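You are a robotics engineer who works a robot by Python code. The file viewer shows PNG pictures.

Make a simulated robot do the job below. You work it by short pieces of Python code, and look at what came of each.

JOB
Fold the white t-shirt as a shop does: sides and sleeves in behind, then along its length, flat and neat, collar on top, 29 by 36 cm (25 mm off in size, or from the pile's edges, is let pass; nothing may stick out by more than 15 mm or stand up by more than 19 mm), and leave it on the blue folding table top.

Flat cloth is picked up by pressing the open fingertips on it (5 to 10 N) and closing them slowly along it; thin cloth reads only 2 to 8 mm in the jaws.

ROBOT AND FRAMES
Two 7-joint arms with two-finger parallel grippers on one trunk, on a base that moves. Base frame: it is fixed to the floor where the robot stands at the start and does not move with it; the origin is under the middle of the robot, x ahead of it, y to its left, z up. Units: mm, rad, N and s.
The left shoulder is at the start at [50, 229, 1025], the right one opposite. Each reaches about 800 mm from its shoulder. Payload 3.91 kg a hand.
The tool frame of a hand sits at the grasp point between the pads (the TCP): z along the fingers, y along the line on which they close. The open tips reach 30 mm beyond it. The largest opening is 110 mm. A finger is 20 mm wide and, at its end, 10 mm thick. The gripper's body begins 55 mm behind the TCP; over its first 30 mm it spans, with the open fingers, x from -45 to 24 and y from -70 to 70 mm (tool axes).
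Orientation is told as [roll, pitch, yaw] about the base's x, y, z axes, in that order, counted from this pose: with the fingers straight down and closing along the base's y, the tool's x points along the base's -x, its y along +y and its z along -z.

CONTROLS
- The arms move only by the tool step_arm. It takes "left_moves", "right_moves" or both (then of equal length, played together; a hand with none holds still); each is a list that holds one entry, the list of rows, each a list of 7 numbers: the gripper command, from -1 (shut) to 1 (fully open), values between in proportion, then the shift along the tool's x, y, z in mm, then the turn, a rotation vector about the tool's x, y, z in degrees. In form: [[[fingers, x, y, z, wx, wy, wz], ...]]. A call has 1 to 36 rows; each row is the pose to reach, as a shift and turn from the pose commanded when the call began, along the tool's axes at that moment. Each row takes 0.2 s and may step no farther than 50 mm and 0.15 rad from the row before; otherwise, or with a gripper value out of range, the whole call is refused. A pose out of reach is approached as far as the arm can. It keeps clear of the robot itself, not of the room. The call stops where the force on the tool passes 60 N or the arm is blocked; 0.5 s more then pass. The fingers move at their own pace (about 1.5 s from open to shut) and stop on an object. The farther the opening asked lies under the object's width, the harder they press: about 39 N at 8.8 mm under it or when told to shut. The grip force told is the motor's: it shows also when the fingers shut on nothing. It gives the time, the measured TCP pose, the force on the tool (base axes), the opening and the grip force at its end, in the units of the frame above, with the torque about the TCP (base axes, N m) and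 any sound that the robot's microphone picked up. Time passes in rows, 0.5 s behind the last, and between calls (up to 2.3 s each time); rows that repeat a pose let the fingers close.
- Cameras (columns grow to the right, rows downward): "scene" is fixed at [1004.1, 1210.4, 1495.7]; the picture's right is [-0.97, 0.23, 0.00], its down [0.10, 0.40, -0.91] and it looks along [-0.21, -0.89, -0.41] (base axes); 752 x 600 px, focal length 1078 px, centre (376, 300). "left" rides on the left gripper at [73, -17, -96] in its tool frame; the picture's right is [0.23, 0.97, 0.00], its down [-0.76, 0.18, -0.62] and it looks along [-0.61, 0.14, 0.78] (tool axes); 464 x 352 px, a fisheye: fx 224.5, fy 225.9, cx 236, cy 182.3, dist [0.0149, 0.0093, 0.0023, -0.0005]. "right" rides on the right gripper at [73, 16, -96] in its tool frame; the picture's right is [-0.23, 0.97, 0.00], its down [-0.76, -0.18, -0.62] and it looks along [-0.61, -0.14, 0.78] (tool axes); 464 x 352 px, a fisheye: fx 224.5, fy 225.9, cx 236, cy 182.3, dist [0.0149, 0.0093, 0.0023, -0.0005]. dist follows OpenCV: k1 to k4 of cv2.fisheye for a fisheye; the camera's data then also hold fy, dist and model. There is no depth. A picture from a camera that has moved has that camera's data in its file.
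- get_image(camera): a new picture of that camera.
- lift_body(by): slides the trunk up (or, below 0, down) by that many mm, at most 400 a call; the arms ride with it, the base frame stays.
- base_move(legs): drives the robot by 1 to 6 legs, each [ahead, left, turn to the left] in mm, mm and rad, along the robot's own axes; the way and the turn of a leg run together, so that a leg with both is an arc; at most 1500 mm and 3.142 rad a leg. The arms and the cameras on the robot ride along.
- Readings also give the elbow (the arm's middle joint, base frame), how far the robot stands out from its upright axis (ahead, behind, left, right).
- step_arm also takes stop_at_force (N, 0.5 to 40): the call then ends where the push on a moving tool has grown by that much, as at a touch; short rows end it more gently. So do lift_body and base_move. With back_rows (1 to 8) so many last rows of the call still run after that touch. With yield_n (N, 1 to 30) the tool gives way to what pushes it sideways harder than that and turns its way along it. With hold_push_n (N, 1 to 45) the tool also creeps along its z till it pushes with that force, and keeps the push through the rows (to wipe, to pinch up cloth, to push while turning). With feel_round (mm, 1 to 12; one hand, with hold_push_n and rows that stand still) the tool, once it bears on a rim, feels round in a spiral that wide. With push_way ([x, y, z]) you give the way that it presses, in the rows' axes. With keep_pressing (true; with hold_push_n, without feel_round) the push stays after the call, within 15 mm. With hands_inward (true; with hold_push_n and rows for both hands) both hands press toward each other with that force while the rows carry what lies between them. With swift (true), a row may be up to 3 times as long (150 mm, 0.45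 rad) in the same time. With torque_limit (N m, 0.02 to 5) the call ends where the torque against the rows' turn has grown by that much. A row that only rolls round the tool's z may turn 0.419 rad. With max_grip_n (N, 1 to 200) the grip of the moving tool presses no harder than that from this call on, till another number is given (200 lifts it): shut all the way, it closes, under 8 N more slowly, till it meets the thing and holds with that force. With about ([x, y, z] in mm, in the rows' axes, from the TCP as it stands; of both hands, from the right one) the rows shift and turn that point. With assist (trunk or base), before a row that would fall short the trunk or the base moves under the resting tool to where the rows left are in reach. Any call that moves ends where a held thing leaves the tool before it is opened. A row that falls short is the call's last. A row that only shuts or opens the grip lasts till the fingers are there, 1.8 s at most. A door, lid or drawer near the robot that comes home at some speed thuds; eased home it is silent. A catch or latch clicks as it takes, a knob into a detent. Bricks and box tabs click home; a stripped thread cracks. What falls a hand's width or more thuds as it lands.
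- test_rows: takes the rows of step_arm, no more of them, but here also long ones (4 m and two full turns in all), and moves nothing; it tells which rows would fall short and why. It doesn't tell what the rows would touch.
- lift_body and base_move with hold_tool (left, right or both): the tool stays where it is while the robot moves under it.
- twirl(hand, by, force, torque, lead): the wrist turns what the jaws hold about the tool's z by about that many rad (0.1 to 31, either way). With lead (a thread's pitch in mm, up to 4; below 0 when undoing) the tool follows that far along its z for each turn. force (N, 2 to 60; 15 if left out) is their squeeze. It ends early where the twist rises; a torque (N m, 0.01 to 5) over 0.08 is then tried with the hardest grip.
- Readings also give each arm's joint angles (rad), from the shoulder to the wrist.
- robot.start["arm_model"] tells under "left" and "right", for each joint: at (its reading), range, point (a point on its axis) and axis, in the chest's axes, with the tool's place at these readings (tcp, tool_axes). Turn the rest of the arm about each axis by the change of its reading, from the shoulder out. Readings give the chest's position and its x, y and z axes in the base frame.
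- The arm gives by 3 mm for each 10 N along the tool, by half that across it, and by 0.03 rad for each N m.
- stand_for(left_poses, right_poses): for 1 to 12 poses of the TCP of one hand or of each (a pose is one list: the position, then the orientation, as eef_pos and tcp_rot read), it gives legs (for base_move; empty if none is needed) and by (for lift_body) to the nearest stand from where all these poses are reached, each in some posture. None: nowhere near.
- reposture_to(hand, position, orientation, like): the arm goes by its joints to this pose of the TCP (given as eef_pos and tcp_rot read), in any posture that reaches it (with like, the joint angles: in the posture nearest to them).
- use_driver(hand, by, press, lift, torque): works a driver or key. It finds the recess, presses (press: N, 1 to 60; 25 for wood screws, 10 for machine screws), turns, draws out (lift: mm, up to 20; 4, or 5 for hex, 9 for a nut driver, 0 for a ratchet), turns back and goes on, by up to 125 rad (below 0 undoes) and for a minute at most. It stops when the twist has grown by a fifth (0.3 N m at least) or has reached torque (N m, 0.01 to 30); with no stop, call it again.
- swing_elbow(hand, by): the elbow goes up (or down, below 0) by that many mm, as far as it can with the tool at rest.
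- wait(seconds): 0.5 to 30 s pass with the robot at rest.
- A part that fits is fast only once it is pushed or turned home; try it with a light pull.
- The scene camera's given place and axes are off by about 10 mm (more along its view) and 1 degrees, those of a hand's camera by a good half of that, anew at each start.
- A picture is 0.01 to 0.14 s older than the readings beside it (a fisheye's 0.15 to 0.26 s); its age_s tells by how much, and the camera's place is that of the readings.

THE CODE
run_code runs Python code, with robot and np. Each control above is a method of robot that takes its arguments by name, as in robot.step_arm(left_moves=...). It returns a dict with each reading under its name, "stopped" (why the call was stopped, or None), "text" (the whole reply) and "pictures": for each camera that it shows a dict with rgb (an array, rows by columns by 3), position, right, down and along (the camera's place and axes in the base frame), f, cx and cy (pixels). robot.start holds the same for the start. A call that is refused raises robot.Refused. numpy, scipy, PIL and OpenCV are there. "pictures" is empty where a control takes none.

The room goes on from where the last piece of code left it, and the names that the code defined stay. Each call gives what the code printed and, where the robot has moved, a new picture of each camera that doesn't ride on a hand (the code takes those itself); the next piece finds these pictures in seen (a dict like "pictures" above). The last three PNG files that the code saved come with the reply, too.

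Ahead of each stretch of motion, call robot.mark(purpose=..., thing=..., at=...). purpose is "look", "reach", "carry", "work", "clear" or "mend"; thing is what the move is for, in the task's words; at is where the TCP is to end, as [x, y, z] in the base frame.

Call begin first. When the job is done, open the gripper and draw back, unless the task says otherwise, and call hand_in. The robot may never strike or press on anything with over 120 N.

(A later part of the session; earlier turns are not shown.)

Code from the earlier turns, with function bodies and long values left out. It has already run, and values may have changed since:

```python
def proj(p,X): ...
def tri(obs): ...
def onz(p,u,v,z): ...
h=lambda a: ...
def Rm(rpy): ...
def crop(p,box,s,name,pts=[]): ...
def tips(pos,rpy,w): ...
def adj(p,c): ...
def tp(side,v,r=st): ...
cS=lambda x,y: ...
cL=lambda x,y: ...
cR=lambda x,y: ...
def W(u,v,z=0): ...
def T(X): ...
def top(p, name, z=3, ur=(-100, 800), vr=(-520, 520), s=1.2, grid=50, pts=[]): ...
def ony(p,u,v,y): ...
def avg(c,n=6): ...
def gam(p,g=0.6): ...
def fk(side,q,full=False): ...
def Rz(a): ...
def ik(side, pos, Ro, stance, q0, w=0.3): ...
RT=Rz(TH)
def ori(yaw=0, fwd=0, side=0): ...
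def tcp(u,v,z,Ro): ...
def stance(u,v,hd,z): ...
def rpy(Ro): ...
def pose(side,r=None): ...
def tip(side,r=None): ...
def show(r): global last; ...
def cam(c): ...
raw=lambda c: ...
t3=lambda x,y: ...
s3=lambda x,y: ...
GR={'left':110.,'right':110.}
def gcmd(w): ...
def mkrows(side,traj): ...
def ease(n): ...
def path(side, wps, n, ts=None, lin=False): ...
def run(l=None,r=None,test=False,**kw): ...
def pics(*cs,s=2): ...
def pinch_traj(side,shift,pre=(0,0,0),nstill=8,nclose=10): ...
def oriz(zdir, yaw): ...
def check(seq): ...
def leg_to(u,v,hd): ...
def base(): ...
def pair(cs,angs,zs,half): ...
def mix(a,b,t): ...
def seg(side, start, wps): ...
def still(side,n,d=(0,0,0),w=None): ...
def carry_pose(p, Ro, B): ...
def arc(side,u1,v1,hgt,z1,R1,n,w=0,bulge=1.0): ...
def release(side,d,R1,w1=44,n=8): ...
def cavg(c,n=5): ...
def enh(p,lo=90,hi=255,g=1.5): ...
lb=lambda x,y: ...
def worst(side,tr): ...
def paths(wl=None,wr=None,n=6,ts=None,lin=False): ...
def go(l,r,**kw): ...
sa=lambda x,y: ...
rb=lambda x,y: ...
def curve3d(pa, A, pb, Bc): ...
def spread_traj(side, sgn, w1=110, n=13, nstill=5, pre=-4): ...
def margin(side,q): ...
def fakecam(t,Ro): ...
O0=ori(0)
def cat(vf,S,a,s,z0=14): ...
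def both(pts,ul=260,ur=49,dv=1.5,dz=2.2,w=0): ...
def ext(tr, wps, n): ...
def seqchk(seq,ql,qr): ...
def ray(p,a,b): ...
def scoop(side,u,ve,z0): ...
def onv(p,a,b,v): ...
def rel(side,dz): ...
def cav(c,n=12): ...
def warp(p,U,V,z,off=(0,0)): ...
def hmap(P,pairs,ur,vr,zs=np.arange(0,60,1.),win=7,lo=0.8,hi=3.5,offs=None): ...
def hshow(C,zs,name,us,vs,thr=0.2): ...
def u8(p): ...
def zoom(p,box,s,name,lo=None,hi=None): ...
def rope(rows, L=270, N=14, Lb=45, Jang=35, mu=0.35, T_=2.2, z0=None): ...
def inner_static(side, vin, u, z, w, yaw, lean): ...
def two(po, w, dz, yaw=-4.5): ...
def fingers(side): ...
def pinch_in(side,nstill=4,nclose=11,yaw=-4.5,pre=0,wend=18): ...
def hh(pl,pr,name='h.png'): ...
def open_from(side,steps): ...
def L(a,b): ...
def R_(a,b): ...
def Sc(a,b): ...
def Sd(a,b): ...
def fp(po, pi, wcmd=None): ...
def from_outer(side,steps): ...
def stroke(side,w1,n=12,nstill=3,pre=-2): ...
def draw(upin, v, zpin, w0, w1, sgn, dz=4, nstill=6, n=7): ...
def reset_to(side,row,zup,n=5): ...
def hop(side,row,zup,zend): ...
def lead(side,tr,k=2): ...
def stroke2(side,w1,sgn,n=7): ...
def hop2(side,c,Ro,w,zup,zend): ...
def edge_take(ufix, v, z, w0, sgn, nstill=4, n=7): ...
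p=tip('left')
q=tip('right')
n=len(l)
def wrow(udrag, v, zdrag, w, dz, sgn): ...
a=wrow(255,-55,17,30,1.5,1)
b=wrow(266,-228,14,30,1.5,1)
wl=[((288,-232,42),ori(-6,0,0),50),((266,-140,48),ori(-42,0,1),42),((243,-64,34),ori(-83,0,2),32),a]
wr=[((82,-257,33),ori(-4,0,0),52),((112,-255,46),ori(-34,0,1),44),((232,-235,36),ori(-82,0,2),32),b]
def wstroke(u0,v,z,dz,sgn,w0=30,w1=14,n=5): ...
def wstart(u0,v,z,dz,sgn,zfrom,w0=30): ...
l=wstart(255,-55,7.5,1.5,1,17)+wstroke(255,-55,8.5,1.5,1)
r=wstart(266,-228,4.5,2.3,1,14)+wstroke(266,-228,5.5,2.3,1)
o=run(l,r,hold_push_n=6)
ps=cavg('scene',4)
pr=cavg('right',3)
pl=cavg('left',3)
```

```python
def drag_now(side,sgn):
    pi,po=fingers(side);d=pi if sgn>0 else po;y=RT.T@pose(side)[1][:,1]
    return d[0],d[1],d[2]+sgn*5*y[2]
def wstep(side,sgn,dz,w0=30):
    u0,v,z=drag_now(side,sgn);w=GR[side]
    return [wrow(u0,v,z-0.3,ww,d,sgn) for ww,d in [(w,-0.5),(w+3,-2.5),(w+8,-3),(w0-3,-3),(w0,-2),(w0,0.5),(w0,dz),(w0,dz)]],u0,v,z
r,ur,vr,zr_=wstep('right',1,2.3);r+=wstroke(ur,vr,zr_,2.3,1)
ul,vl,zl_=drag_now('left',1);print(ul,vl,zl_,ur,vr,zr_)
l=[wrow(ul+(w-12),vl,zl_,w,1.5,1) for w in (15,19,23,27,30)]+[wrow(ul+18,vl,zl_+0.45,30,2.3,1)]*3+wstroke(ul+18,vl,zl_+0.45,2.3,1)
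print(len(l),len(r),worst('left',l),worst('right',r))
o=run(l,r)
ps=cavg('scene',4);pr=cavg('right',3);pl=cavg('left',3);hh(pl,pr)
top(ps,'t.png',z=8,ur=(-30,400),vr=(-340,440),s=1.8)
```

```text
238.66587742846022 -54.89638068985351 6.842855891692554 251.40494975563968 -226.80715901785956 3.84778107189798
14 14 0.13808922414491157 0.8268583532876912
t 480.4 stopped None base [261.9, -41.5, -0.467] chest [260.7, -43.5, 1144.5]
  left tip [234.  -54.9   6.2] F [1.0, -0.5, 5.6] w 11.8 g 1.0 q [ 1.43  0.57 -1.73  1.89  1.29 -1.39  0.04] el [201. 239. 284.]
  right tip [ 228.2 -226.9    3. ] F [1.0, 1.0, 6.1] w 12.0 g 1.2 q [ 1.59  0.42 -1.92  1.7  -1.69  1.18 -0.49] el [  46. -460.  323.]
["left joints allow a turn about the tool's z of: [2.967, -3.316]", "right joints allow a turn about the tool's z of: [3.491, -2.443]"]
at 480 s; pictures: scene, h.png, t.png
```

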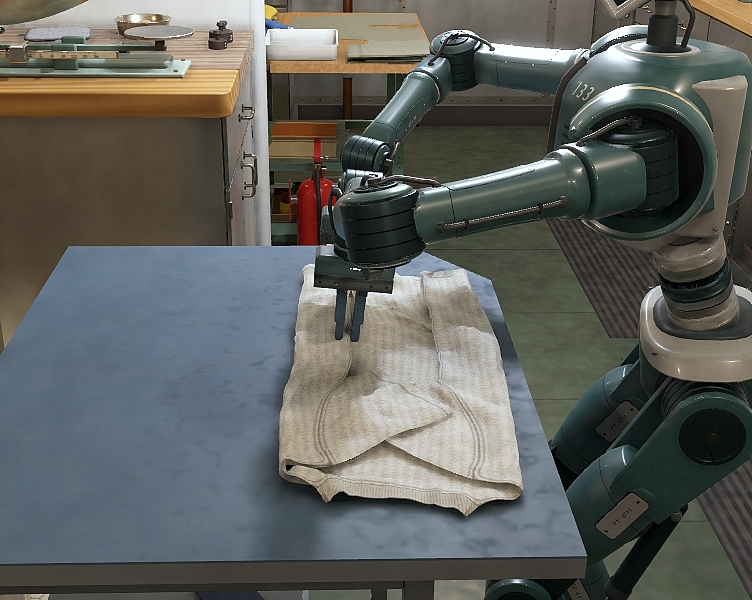

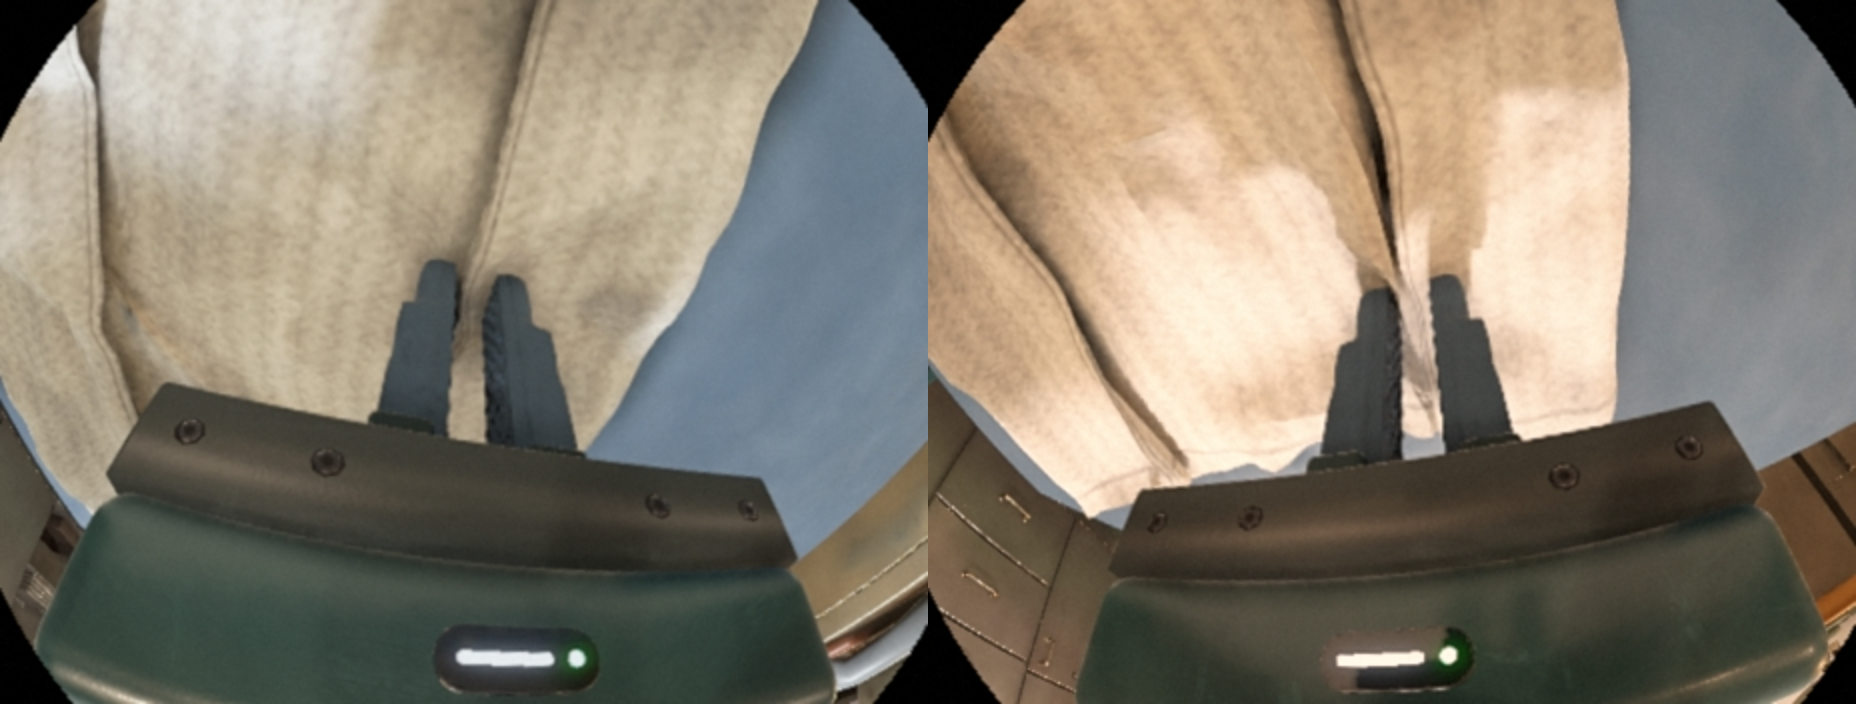

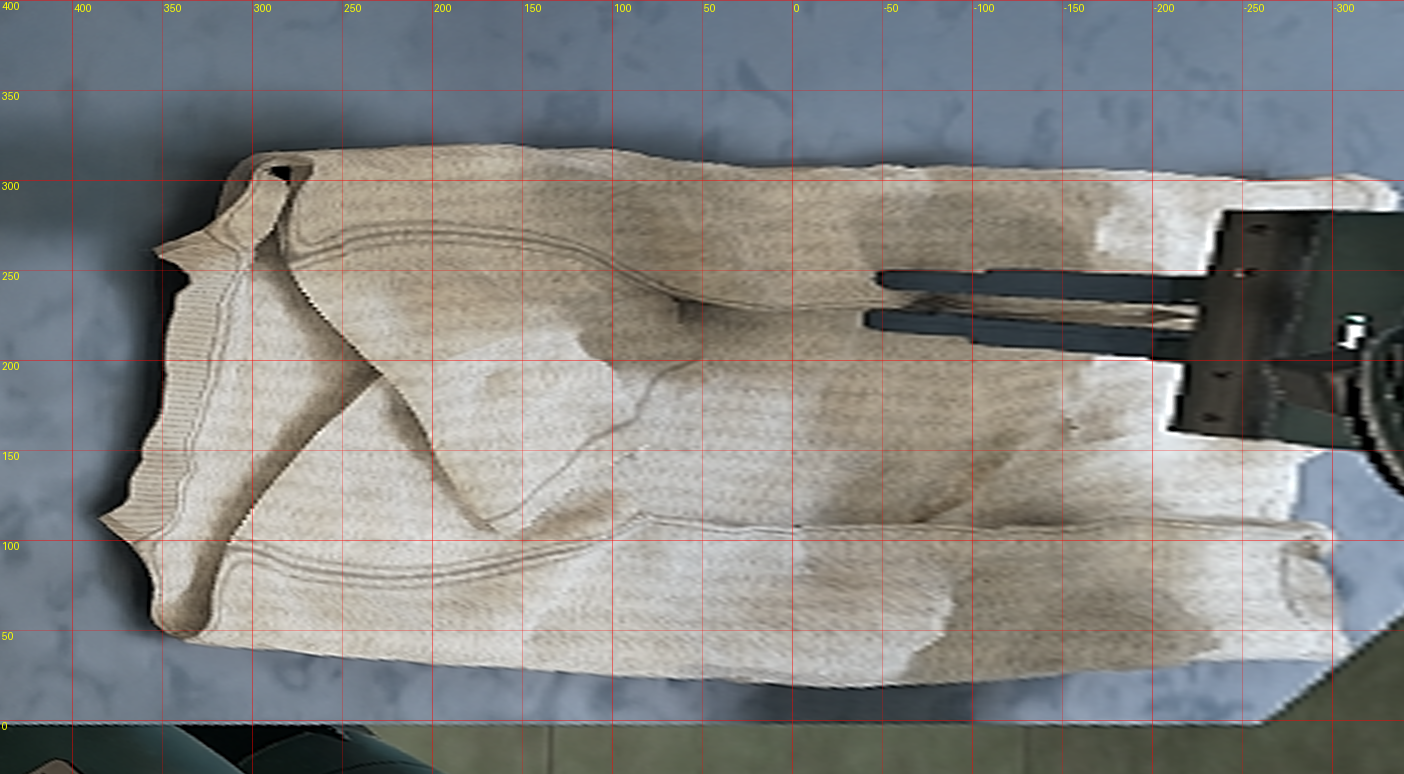

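```python
a=wrow(98,-48,17,30,2.3,-1);b=wrow(103,-222,14,30,2.3,-1)
robot.mark(purpose='mend',thing='white t-shirt: draw the near side flap further in',at=tcp(120,-48,7,a[1]).tolist())
l,r=paths(hop('left',a,26,2),hop('right',b,26,2),9)
o=go(l,r)
ps=cavg('scene',4);pr=cavg('right',3);pl=cavg('left',3);hh(pl,pr)
top(ps,'t.png',z=8,ur=(-30,400),vr=(-340,440),s=1.8)
```

```text
every row is in reach
t 483.2 stopped None base [261.9, -41.5, -0.467] chest [261.2, -43.7, 1144.0]
  left tip [112.2 -47.5  14.9] F [-0.2, 0.7, 0.3] w 28.8 g 0.0 q [ 1.4   0.57 -1.73  2.18  1.37 -1.44  0.31] el [200. 240. 275.]
  right tip [ 118.1 -222.7   12.2] F [-0.3, 0.9, 0.3] w 29.1 g 0.1 q [ 1.63  0.52 -1.95  2.02 -1.62  1.26 -0.33] el [  27. -486.  332.]
["left joints allow a turn about the tool's z of: [3.316, -2.793]", "right joints allow a turn about the tool's z of: [3.316, -2.618]"]
at 483 s; pictures: scene, h.png, t.png
```

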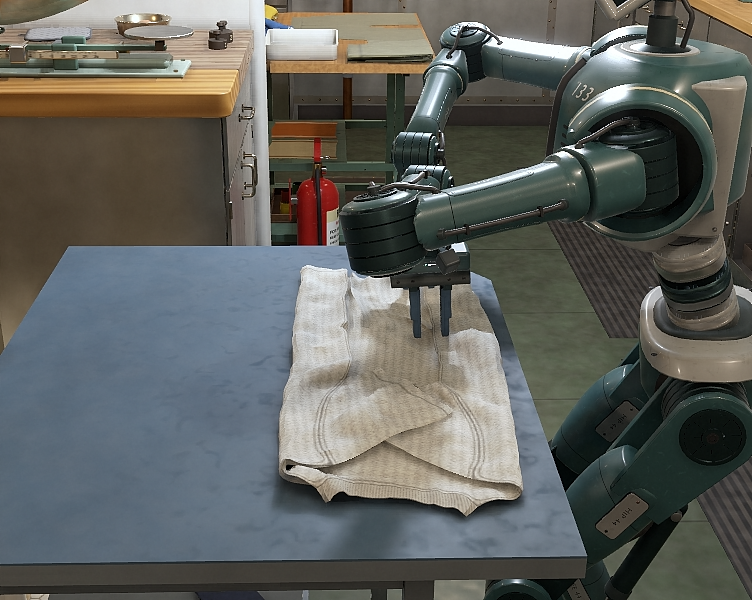

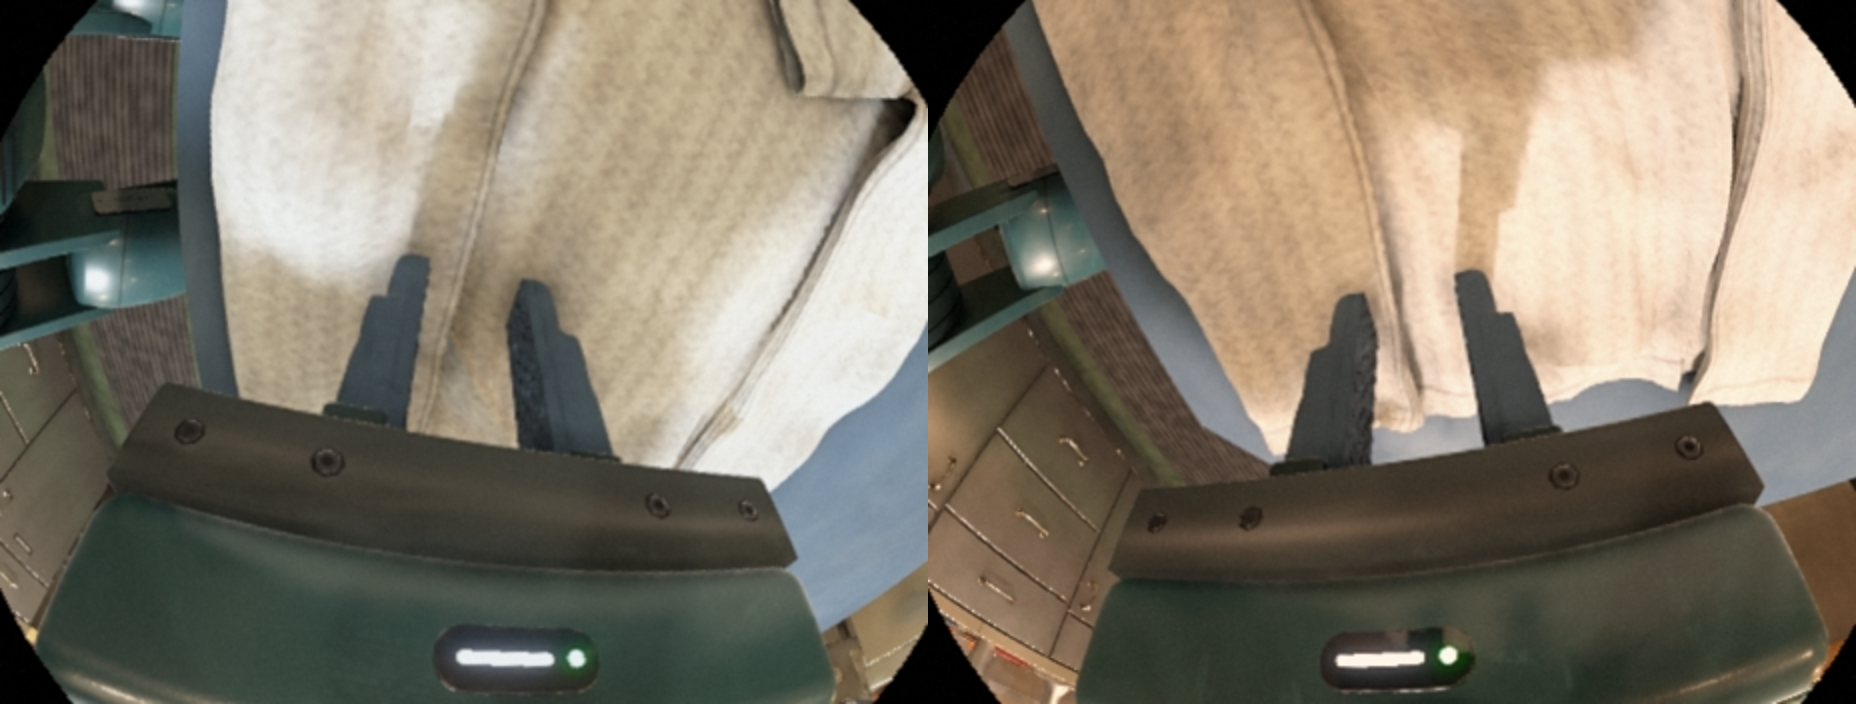

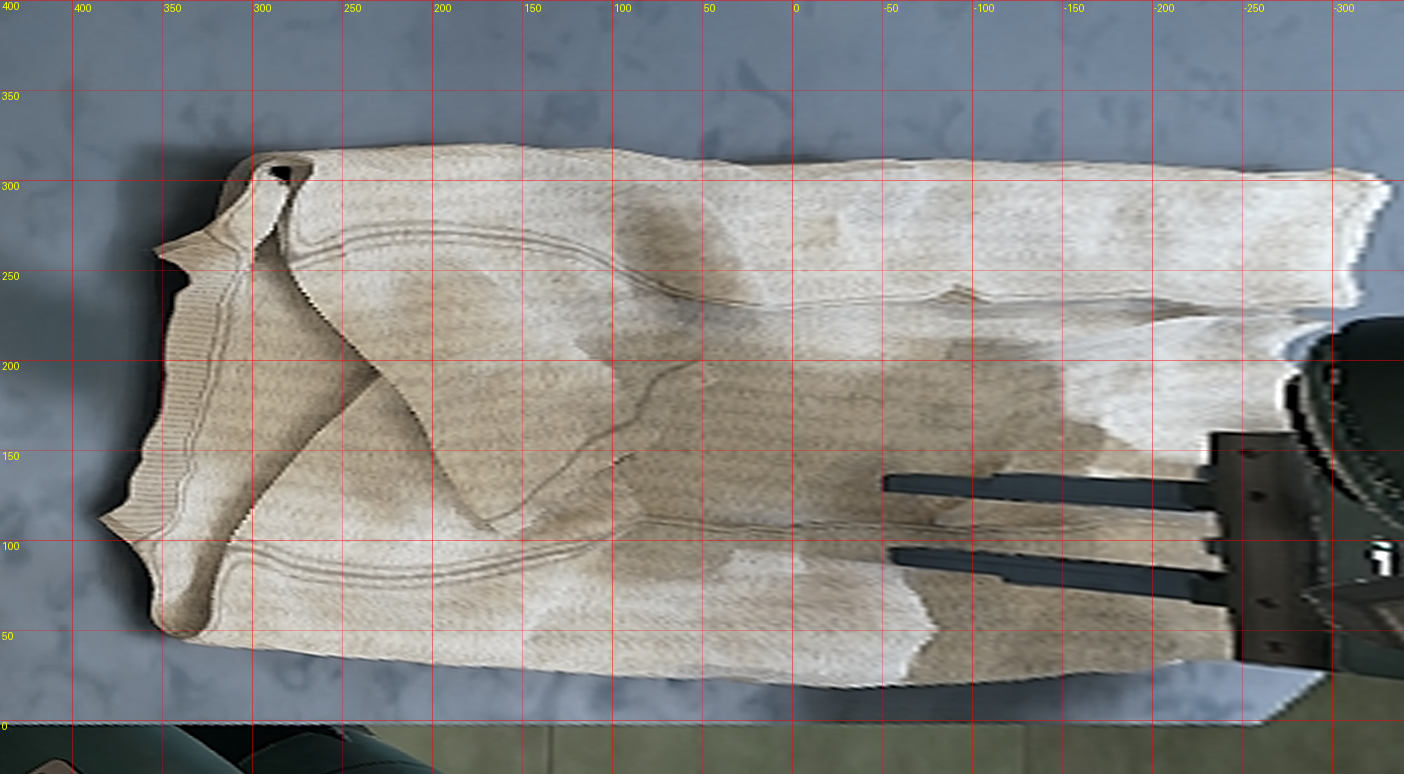

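```python
l=wstart(98,-48,7.5,2.6,-1,15)+wstroke(98,-48,8.5,2.6,-1,w1=15);r=wstart(103,-222,4.5,2.6,-1,12)+wstroke(103,-222,5.5,2.6,-1,w1=15)
o=run(l,r,hold_push_n=6)
ps=cavg('scene',4);pr=cavg('right',3);pl=cavg('left',3);hh(pl,pr)
top(ps,'t.png',z=8,ur=(-30,400),vr=(-340,440),s=1.8)
```

```text
t 485.6 stopped None base [261.9, -41.5, -0.467] chest [260.3, -43.1, 1144.2]
  left tip [118.7 -48.    6.4] F [-2.1, 0.5, 6.3] w 14.8 g 0.5 q [ 1.38  0.59 -1.72  2.13  1.39 -1.41  0.23] el [197. 246. 270.]
  right tip [ 123.7 -221.8    3.4] F [-2.0, 1.6, 7.8] w 14.6 g 0.0 q [ 1.6   0.49 -1.94  1.95 -1.58  1.27 -0.38] el [  32. -480.  325.]
["left joints allow a turn about the tool's z of: [3.142, -2.793]", "right joints allow a turn about the tool's z of: [3.316, -2.618]"]
at 486 s; pictures: scene, h.png, t.png
```

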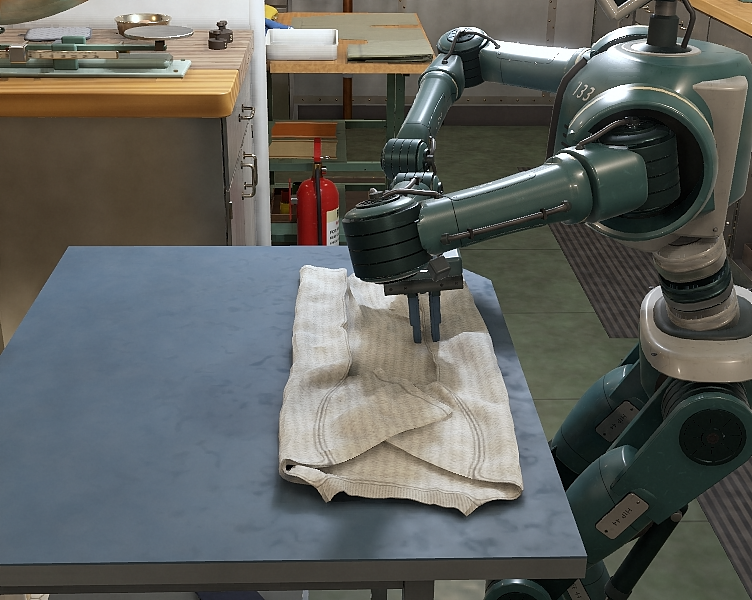

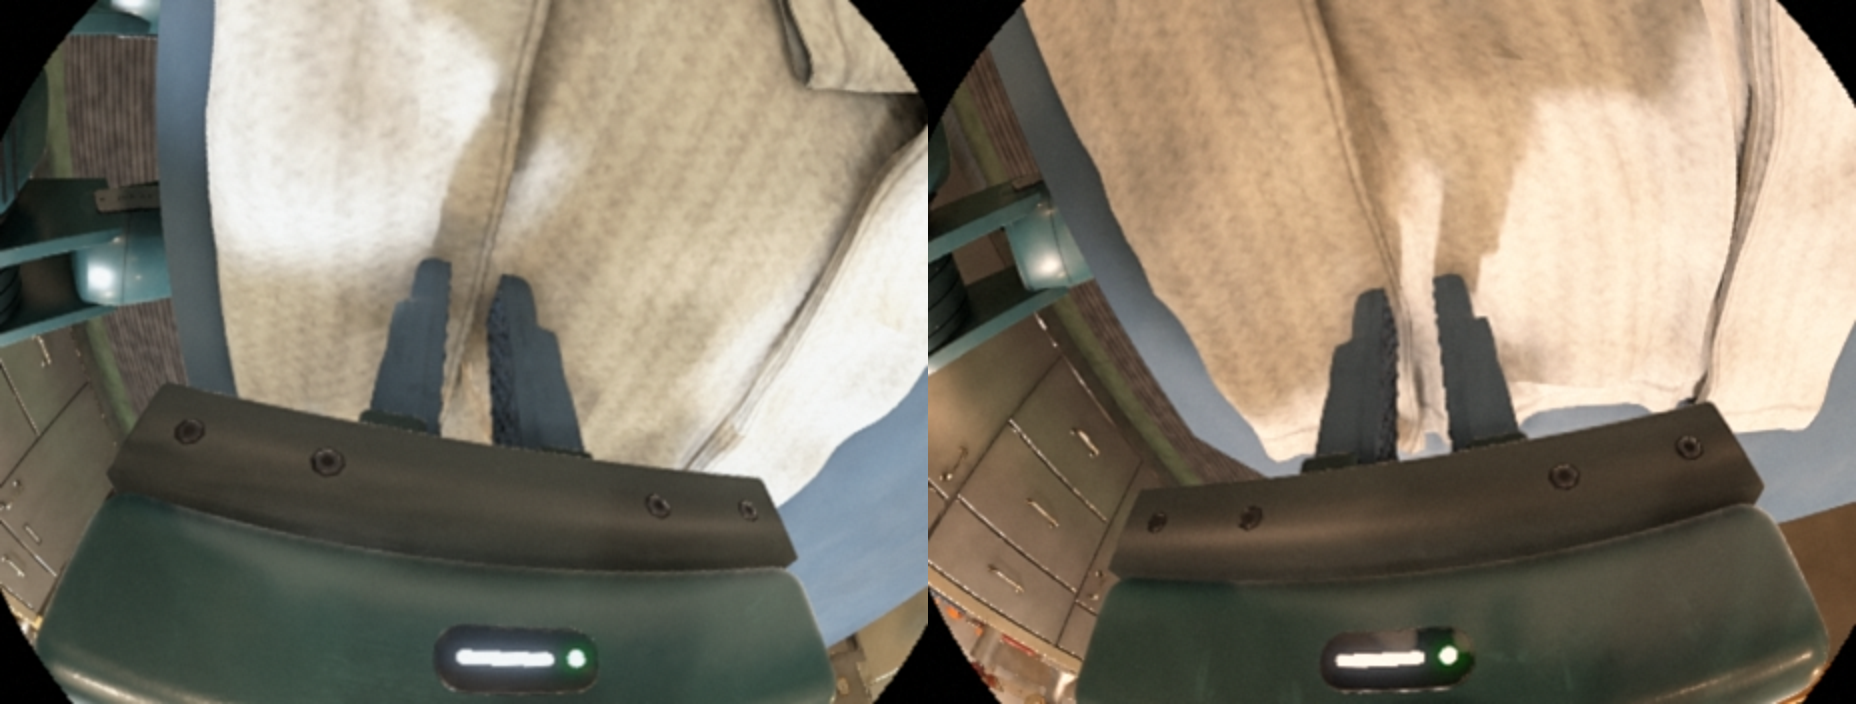

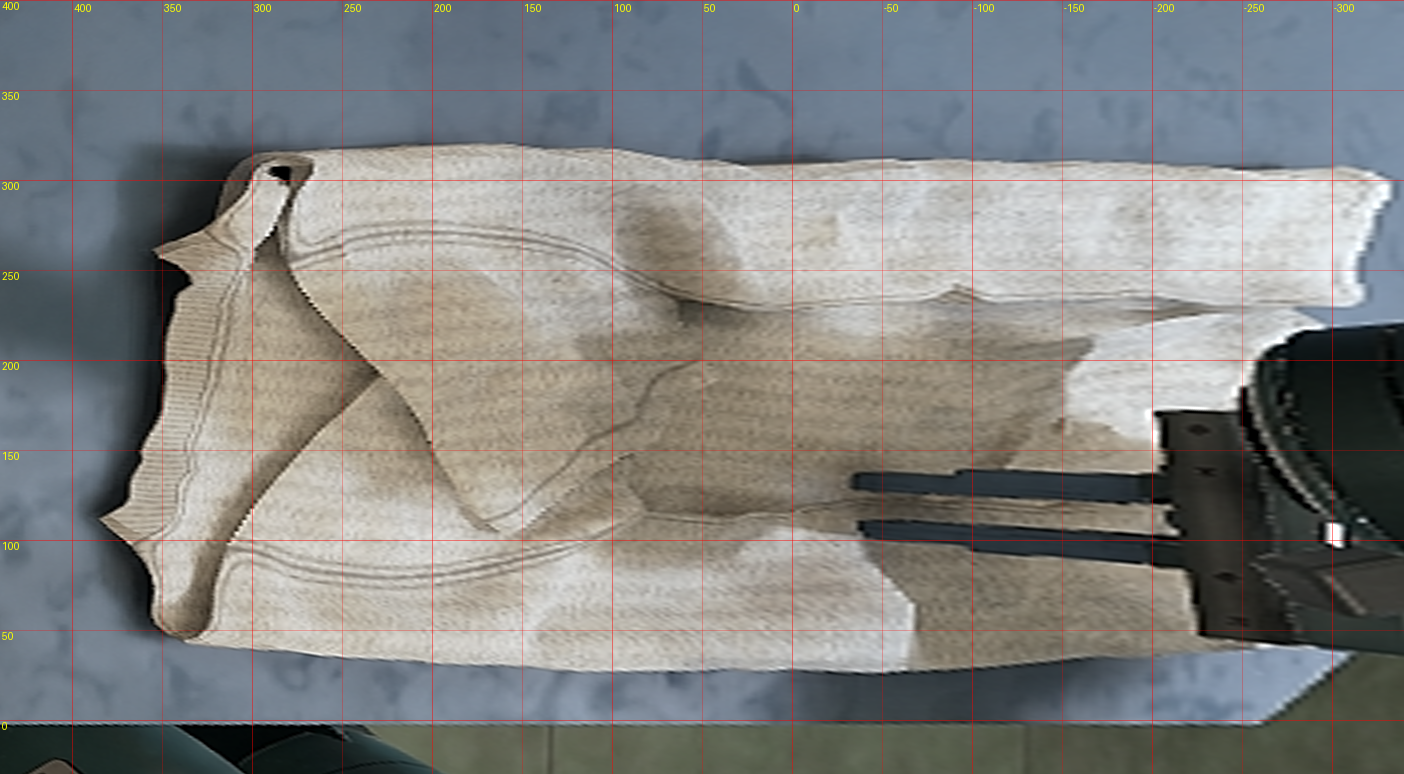

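```python
l,ul,vl,zl_=wstep('left',-1,2.7);l+=wstroke(ul,vl,zl_,2.7,-1,w1=16)
r,ur,vr,zr_=wstep('right',-1,2.7);r+=wstroke(ur,vr,zr_+0.3,2.7,-1,w1=18)
print(worst('left',l),worst('right',r))
o=run(l,r)
ps=cavg('scene',4);pr=cavg('right',3);pl=cavg('left',3);hh(pl,pr)
top(ps,'t.png',z=8,ur=(-30,400),vr=(-340,440),s=1.8)
```

```text
0.8373173799910999 0.8488399189412283
t 488.6 stopped None base [261.9, -41.5, -0.467] chest [260.2, -43.2, 1144.2]
  left tip [133.2 -48.5   6.6] F [-2.2, 1.9, 8.7] w 16.0 g 0.7 q [ 1.38  0.59 -1.71  2.08  1.42 -1.42  0.18] el [197. 246. 271.]
  right tip [ 137.7 -221.5    3.1] F [-1.5, 0.6, 5.2] w 16.5 g 0.1 q [ 1.59  0.48 -1.93  1.9  -1.57  1.27 -0.42] el [  35. -476.  323.]
["left joints allow a turn about the tool's z of: [3.142, -2.793]", "right joints allow a turn about the tool's z of: [3.316, -2.443]"]
at 489 s; pictures: scene, h.png, t.png
```

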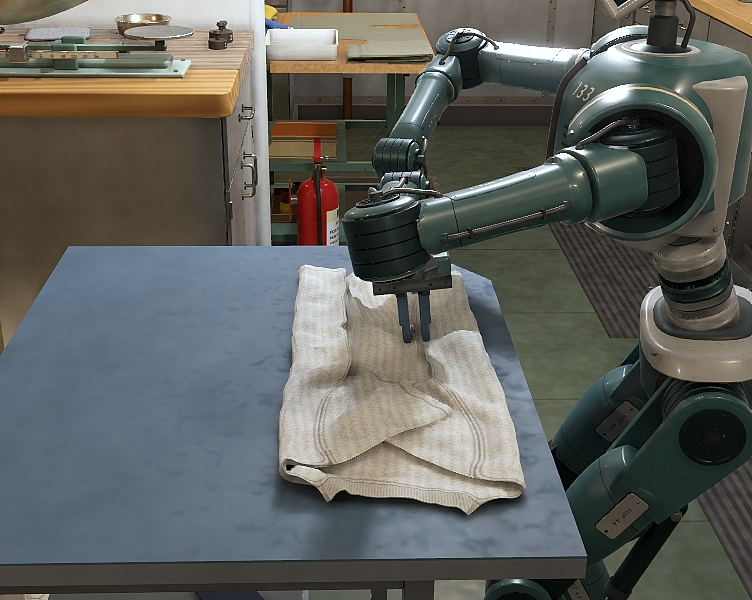

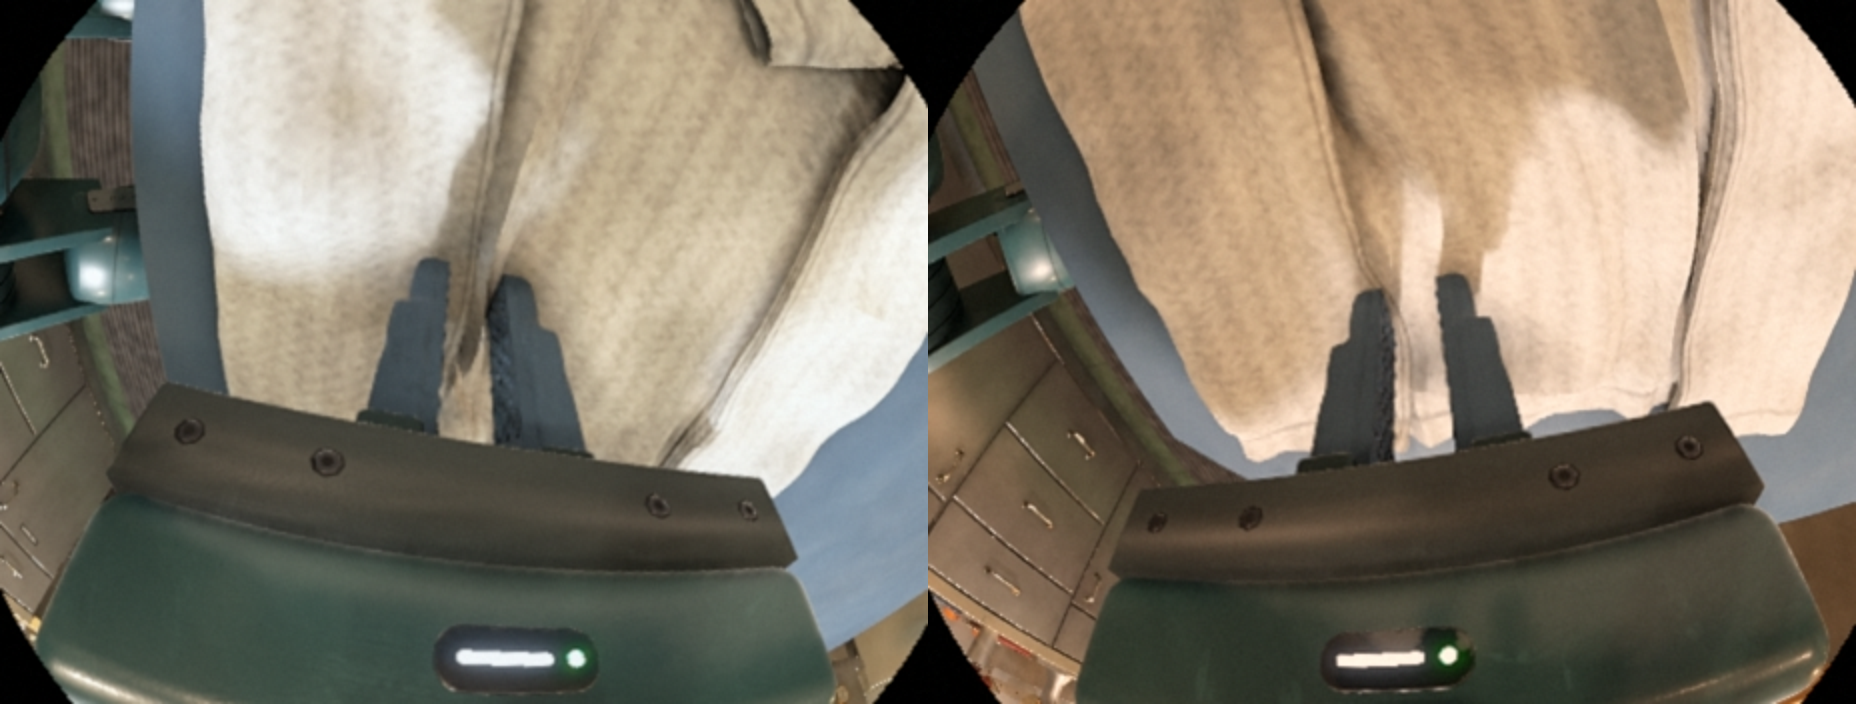

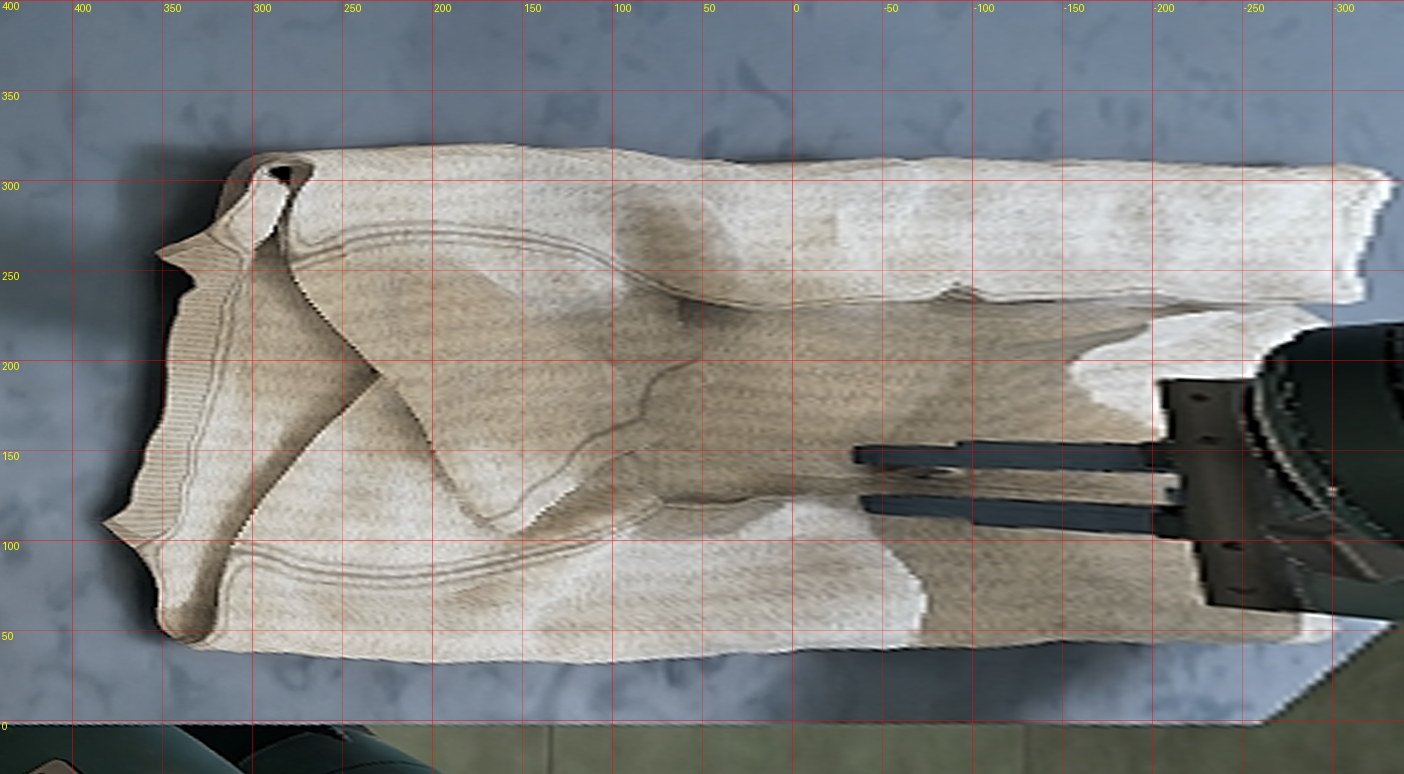

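```python
robot.mark(purpose='mend',thing='white t-shirt: take the hem by both corners',at=tcp(272,-250,7,O0).tolist())
p=tip('left');q=tip('right')
wl=[((p[0]+3,p[1],p[2]+24),ori(-88,0,-5),20),((232,-110,50),ori(-52,0,-2),38),((268,-228,40),ori(-7,0,0),52),((272,-250,21),O0,54)]
wr=[((q[0]-1,q[1]-2,q[2]+24),ori(-88,0,-5),20),((105,-243,42),ori(-50,0,-2),38),((84,-250,34),ori(-7,0,0),52),((82,-250,18),O0,54)]
l,r=paths(wl,wr,14,ts=[0.12,0.48,0.87,1])
print(len(l),min(np.linalg.norm(x[0]-y_[0]) for x,y_ in zip(l,r)))
o=go(l,r)
ps=cavg('scene',6);pl=cavg('left',4);pr=cavg('right',4)
top(pl,'a.png',z=6,ur=(160,340),vr=(-330,-130),s=4,grid=10)
top(pr,'b.png',z=6,ur=(0,180),vr=(-330,-130),s=4,grid=10)
top(ps,'t.png',z=8,ur=(-30,400),vr=(-340,440),s=1.8)
```

```text
19 172.85622094284446
every row is in reach
t 493.0 stopped None base [261.9, -41.5, -0.467] chest [261.2, -43.5, 1143.8]
  left tip [ 274.2 -248.5   17.6] F [-0.2, 0.5, 0.0] w 55.2 g 0.0 q [ 1.41 -0.11 -1.61  0.96  1.45 -1.46  1.33] el [183.  35. 274.]
  right tip [  82.4 -250.6   15.7] F [-0.3, 0.8, 0.1] w 54.3 g 0.1 q [ 1.67  0.66 -2.01  2.22 -1.73  1.23 -1.82] el [  -6. -518.  341.]
["left joints allow a turn about the tool's z of: [4.189, -1.571]", "right joints allow a turn about the tool's z of: [4.887, -1.222]"]
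at 493 s; pictures: scene, a.png, b.png, t.png
```

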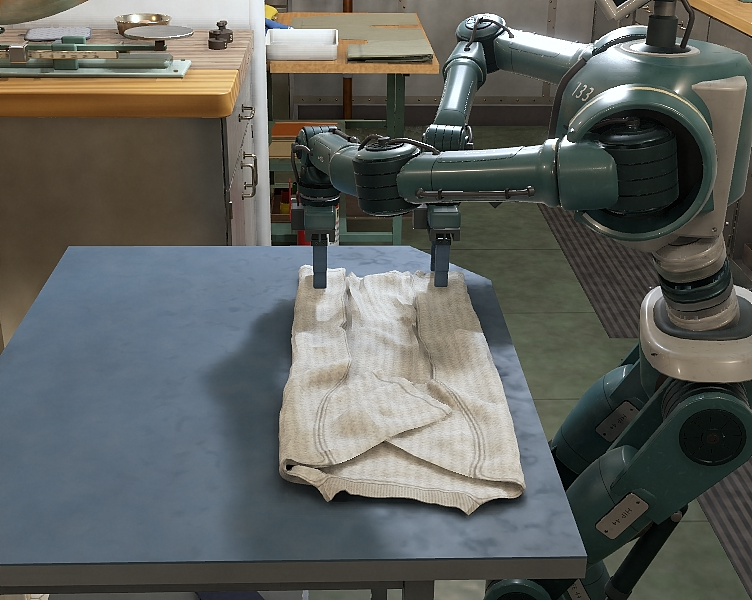

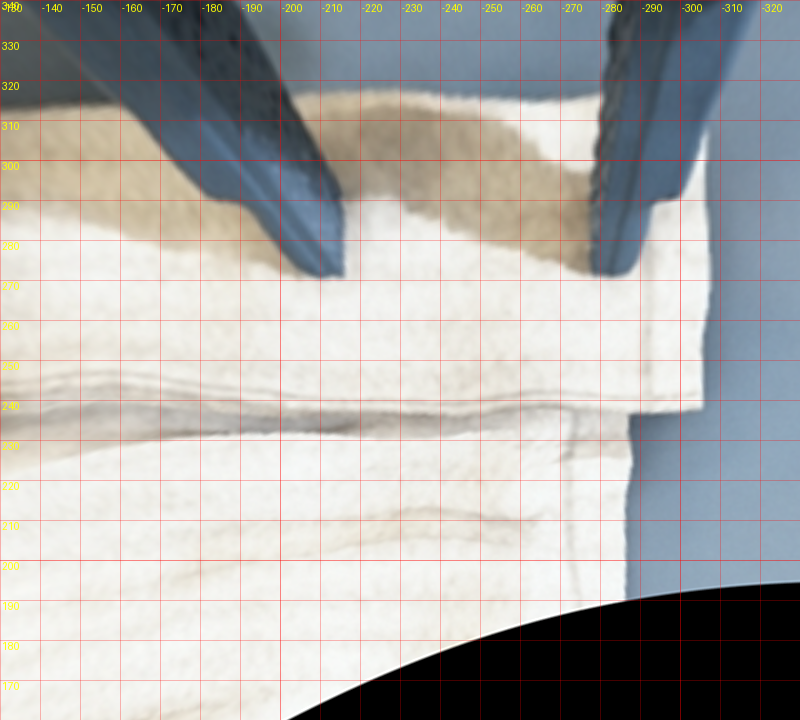

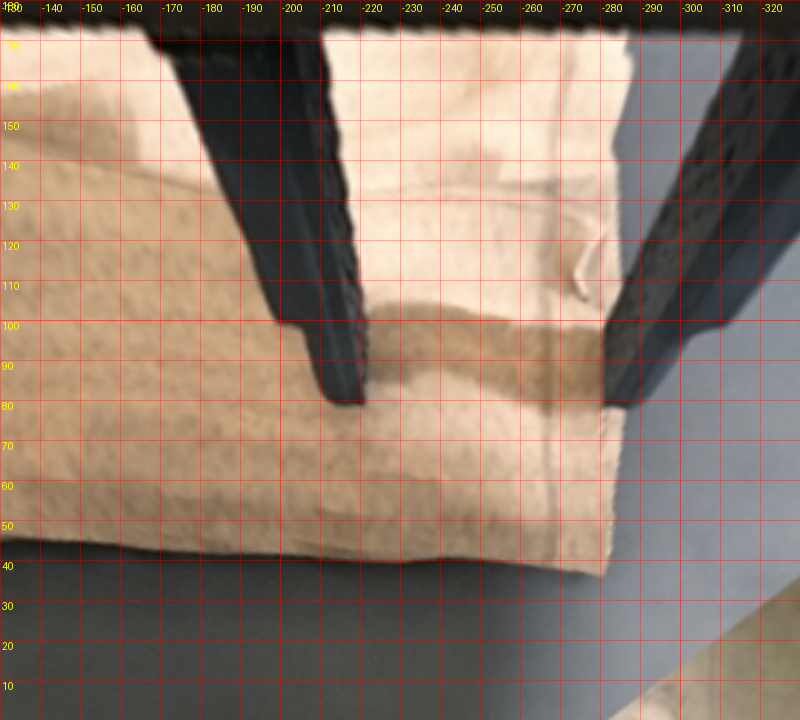

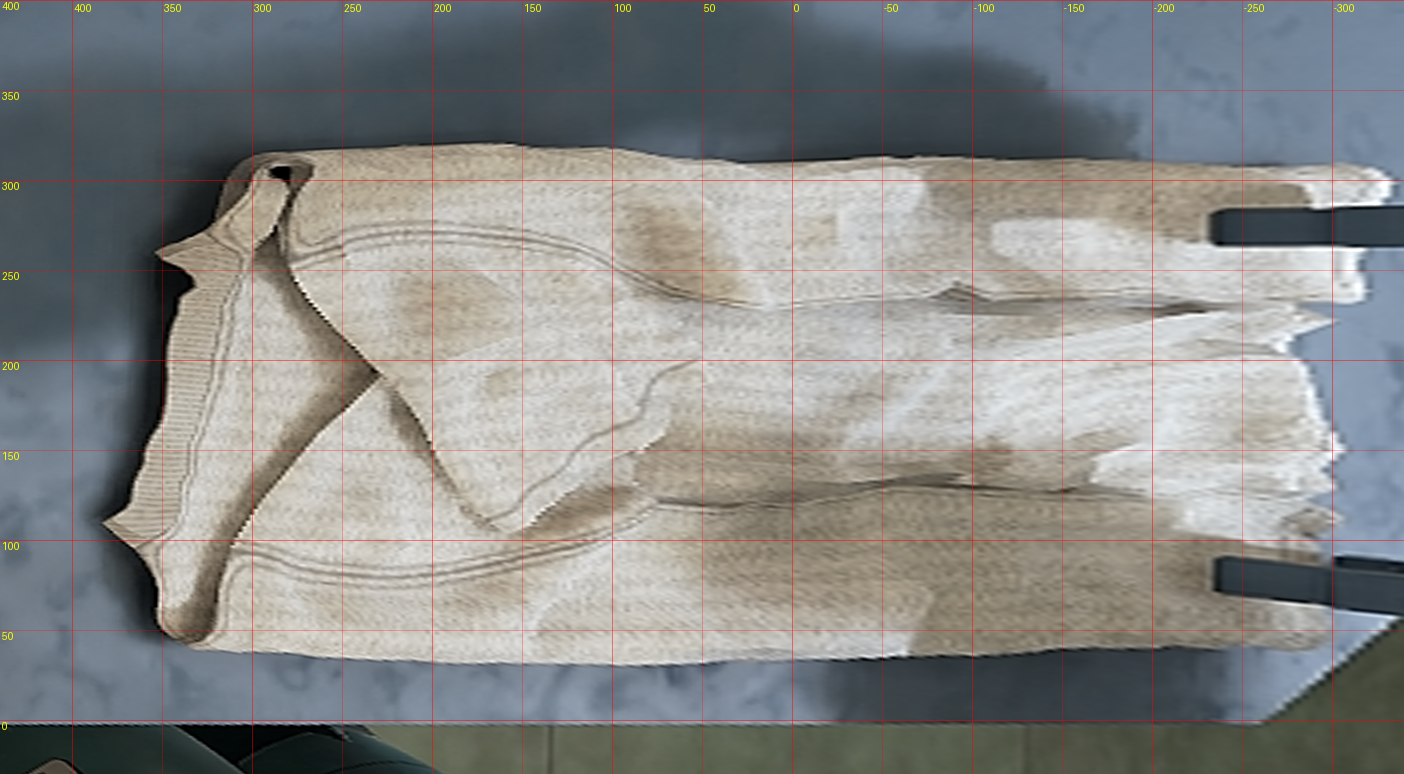

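```python
def pinch0(u,vin,z,w0,zfrom,nstill=5,n=8):
    tr=[(np.array([u,vin-w0/2,(z+zfrom)/2]),O0,w0)]+[(np.array([u,vin-w0/2,z]),O0,w0)]*nstill
    tr+=[(np.array([u,vin-w/2,z]),O0,w) for w in np.linspace(w0,14,n+1)[1:]]
    return tr+[(np.array([u,vin-4,z]),O0,0)]*5
l=pinch0(273,-225,8.5,55,17.6);r=pinch0(82,-219,5.5,54,15.7)
o=run(l,r,hold_push_n=7,max_grip_n=25)
pl=cavg('left',3);pr=cavg('right',3);hh(pl,pr)
```

```text
t 497.5 stopped None base [261.9, -41.5, -0.467] chest [260.4, -43.4, 1143.9]
  left tip [ 273.  -230.3    8.7] F [0.1, -0.3, 6.9] w 7.6 g 28.7 q [ 1.38 -0.02 -1.61  1.07  1.43 -1.44  1.36] el [191.  59. 266.]
  right tip [  82.1 -223.1    5.2] F [-0.6, -0.2, 8.0] w 8.1 g 22.8 q [ 1.62  0.56 -2.    2.19 -1.77  1.23 -1.74] el [  18. -496.  330.]
["left joints allow a turn about the tool's z of: [4.363, -1.571]", "right joints allow a turn about the tool's z of: [4.887, -1.222]"]
at 501 s; pictures: scene, h.png
```

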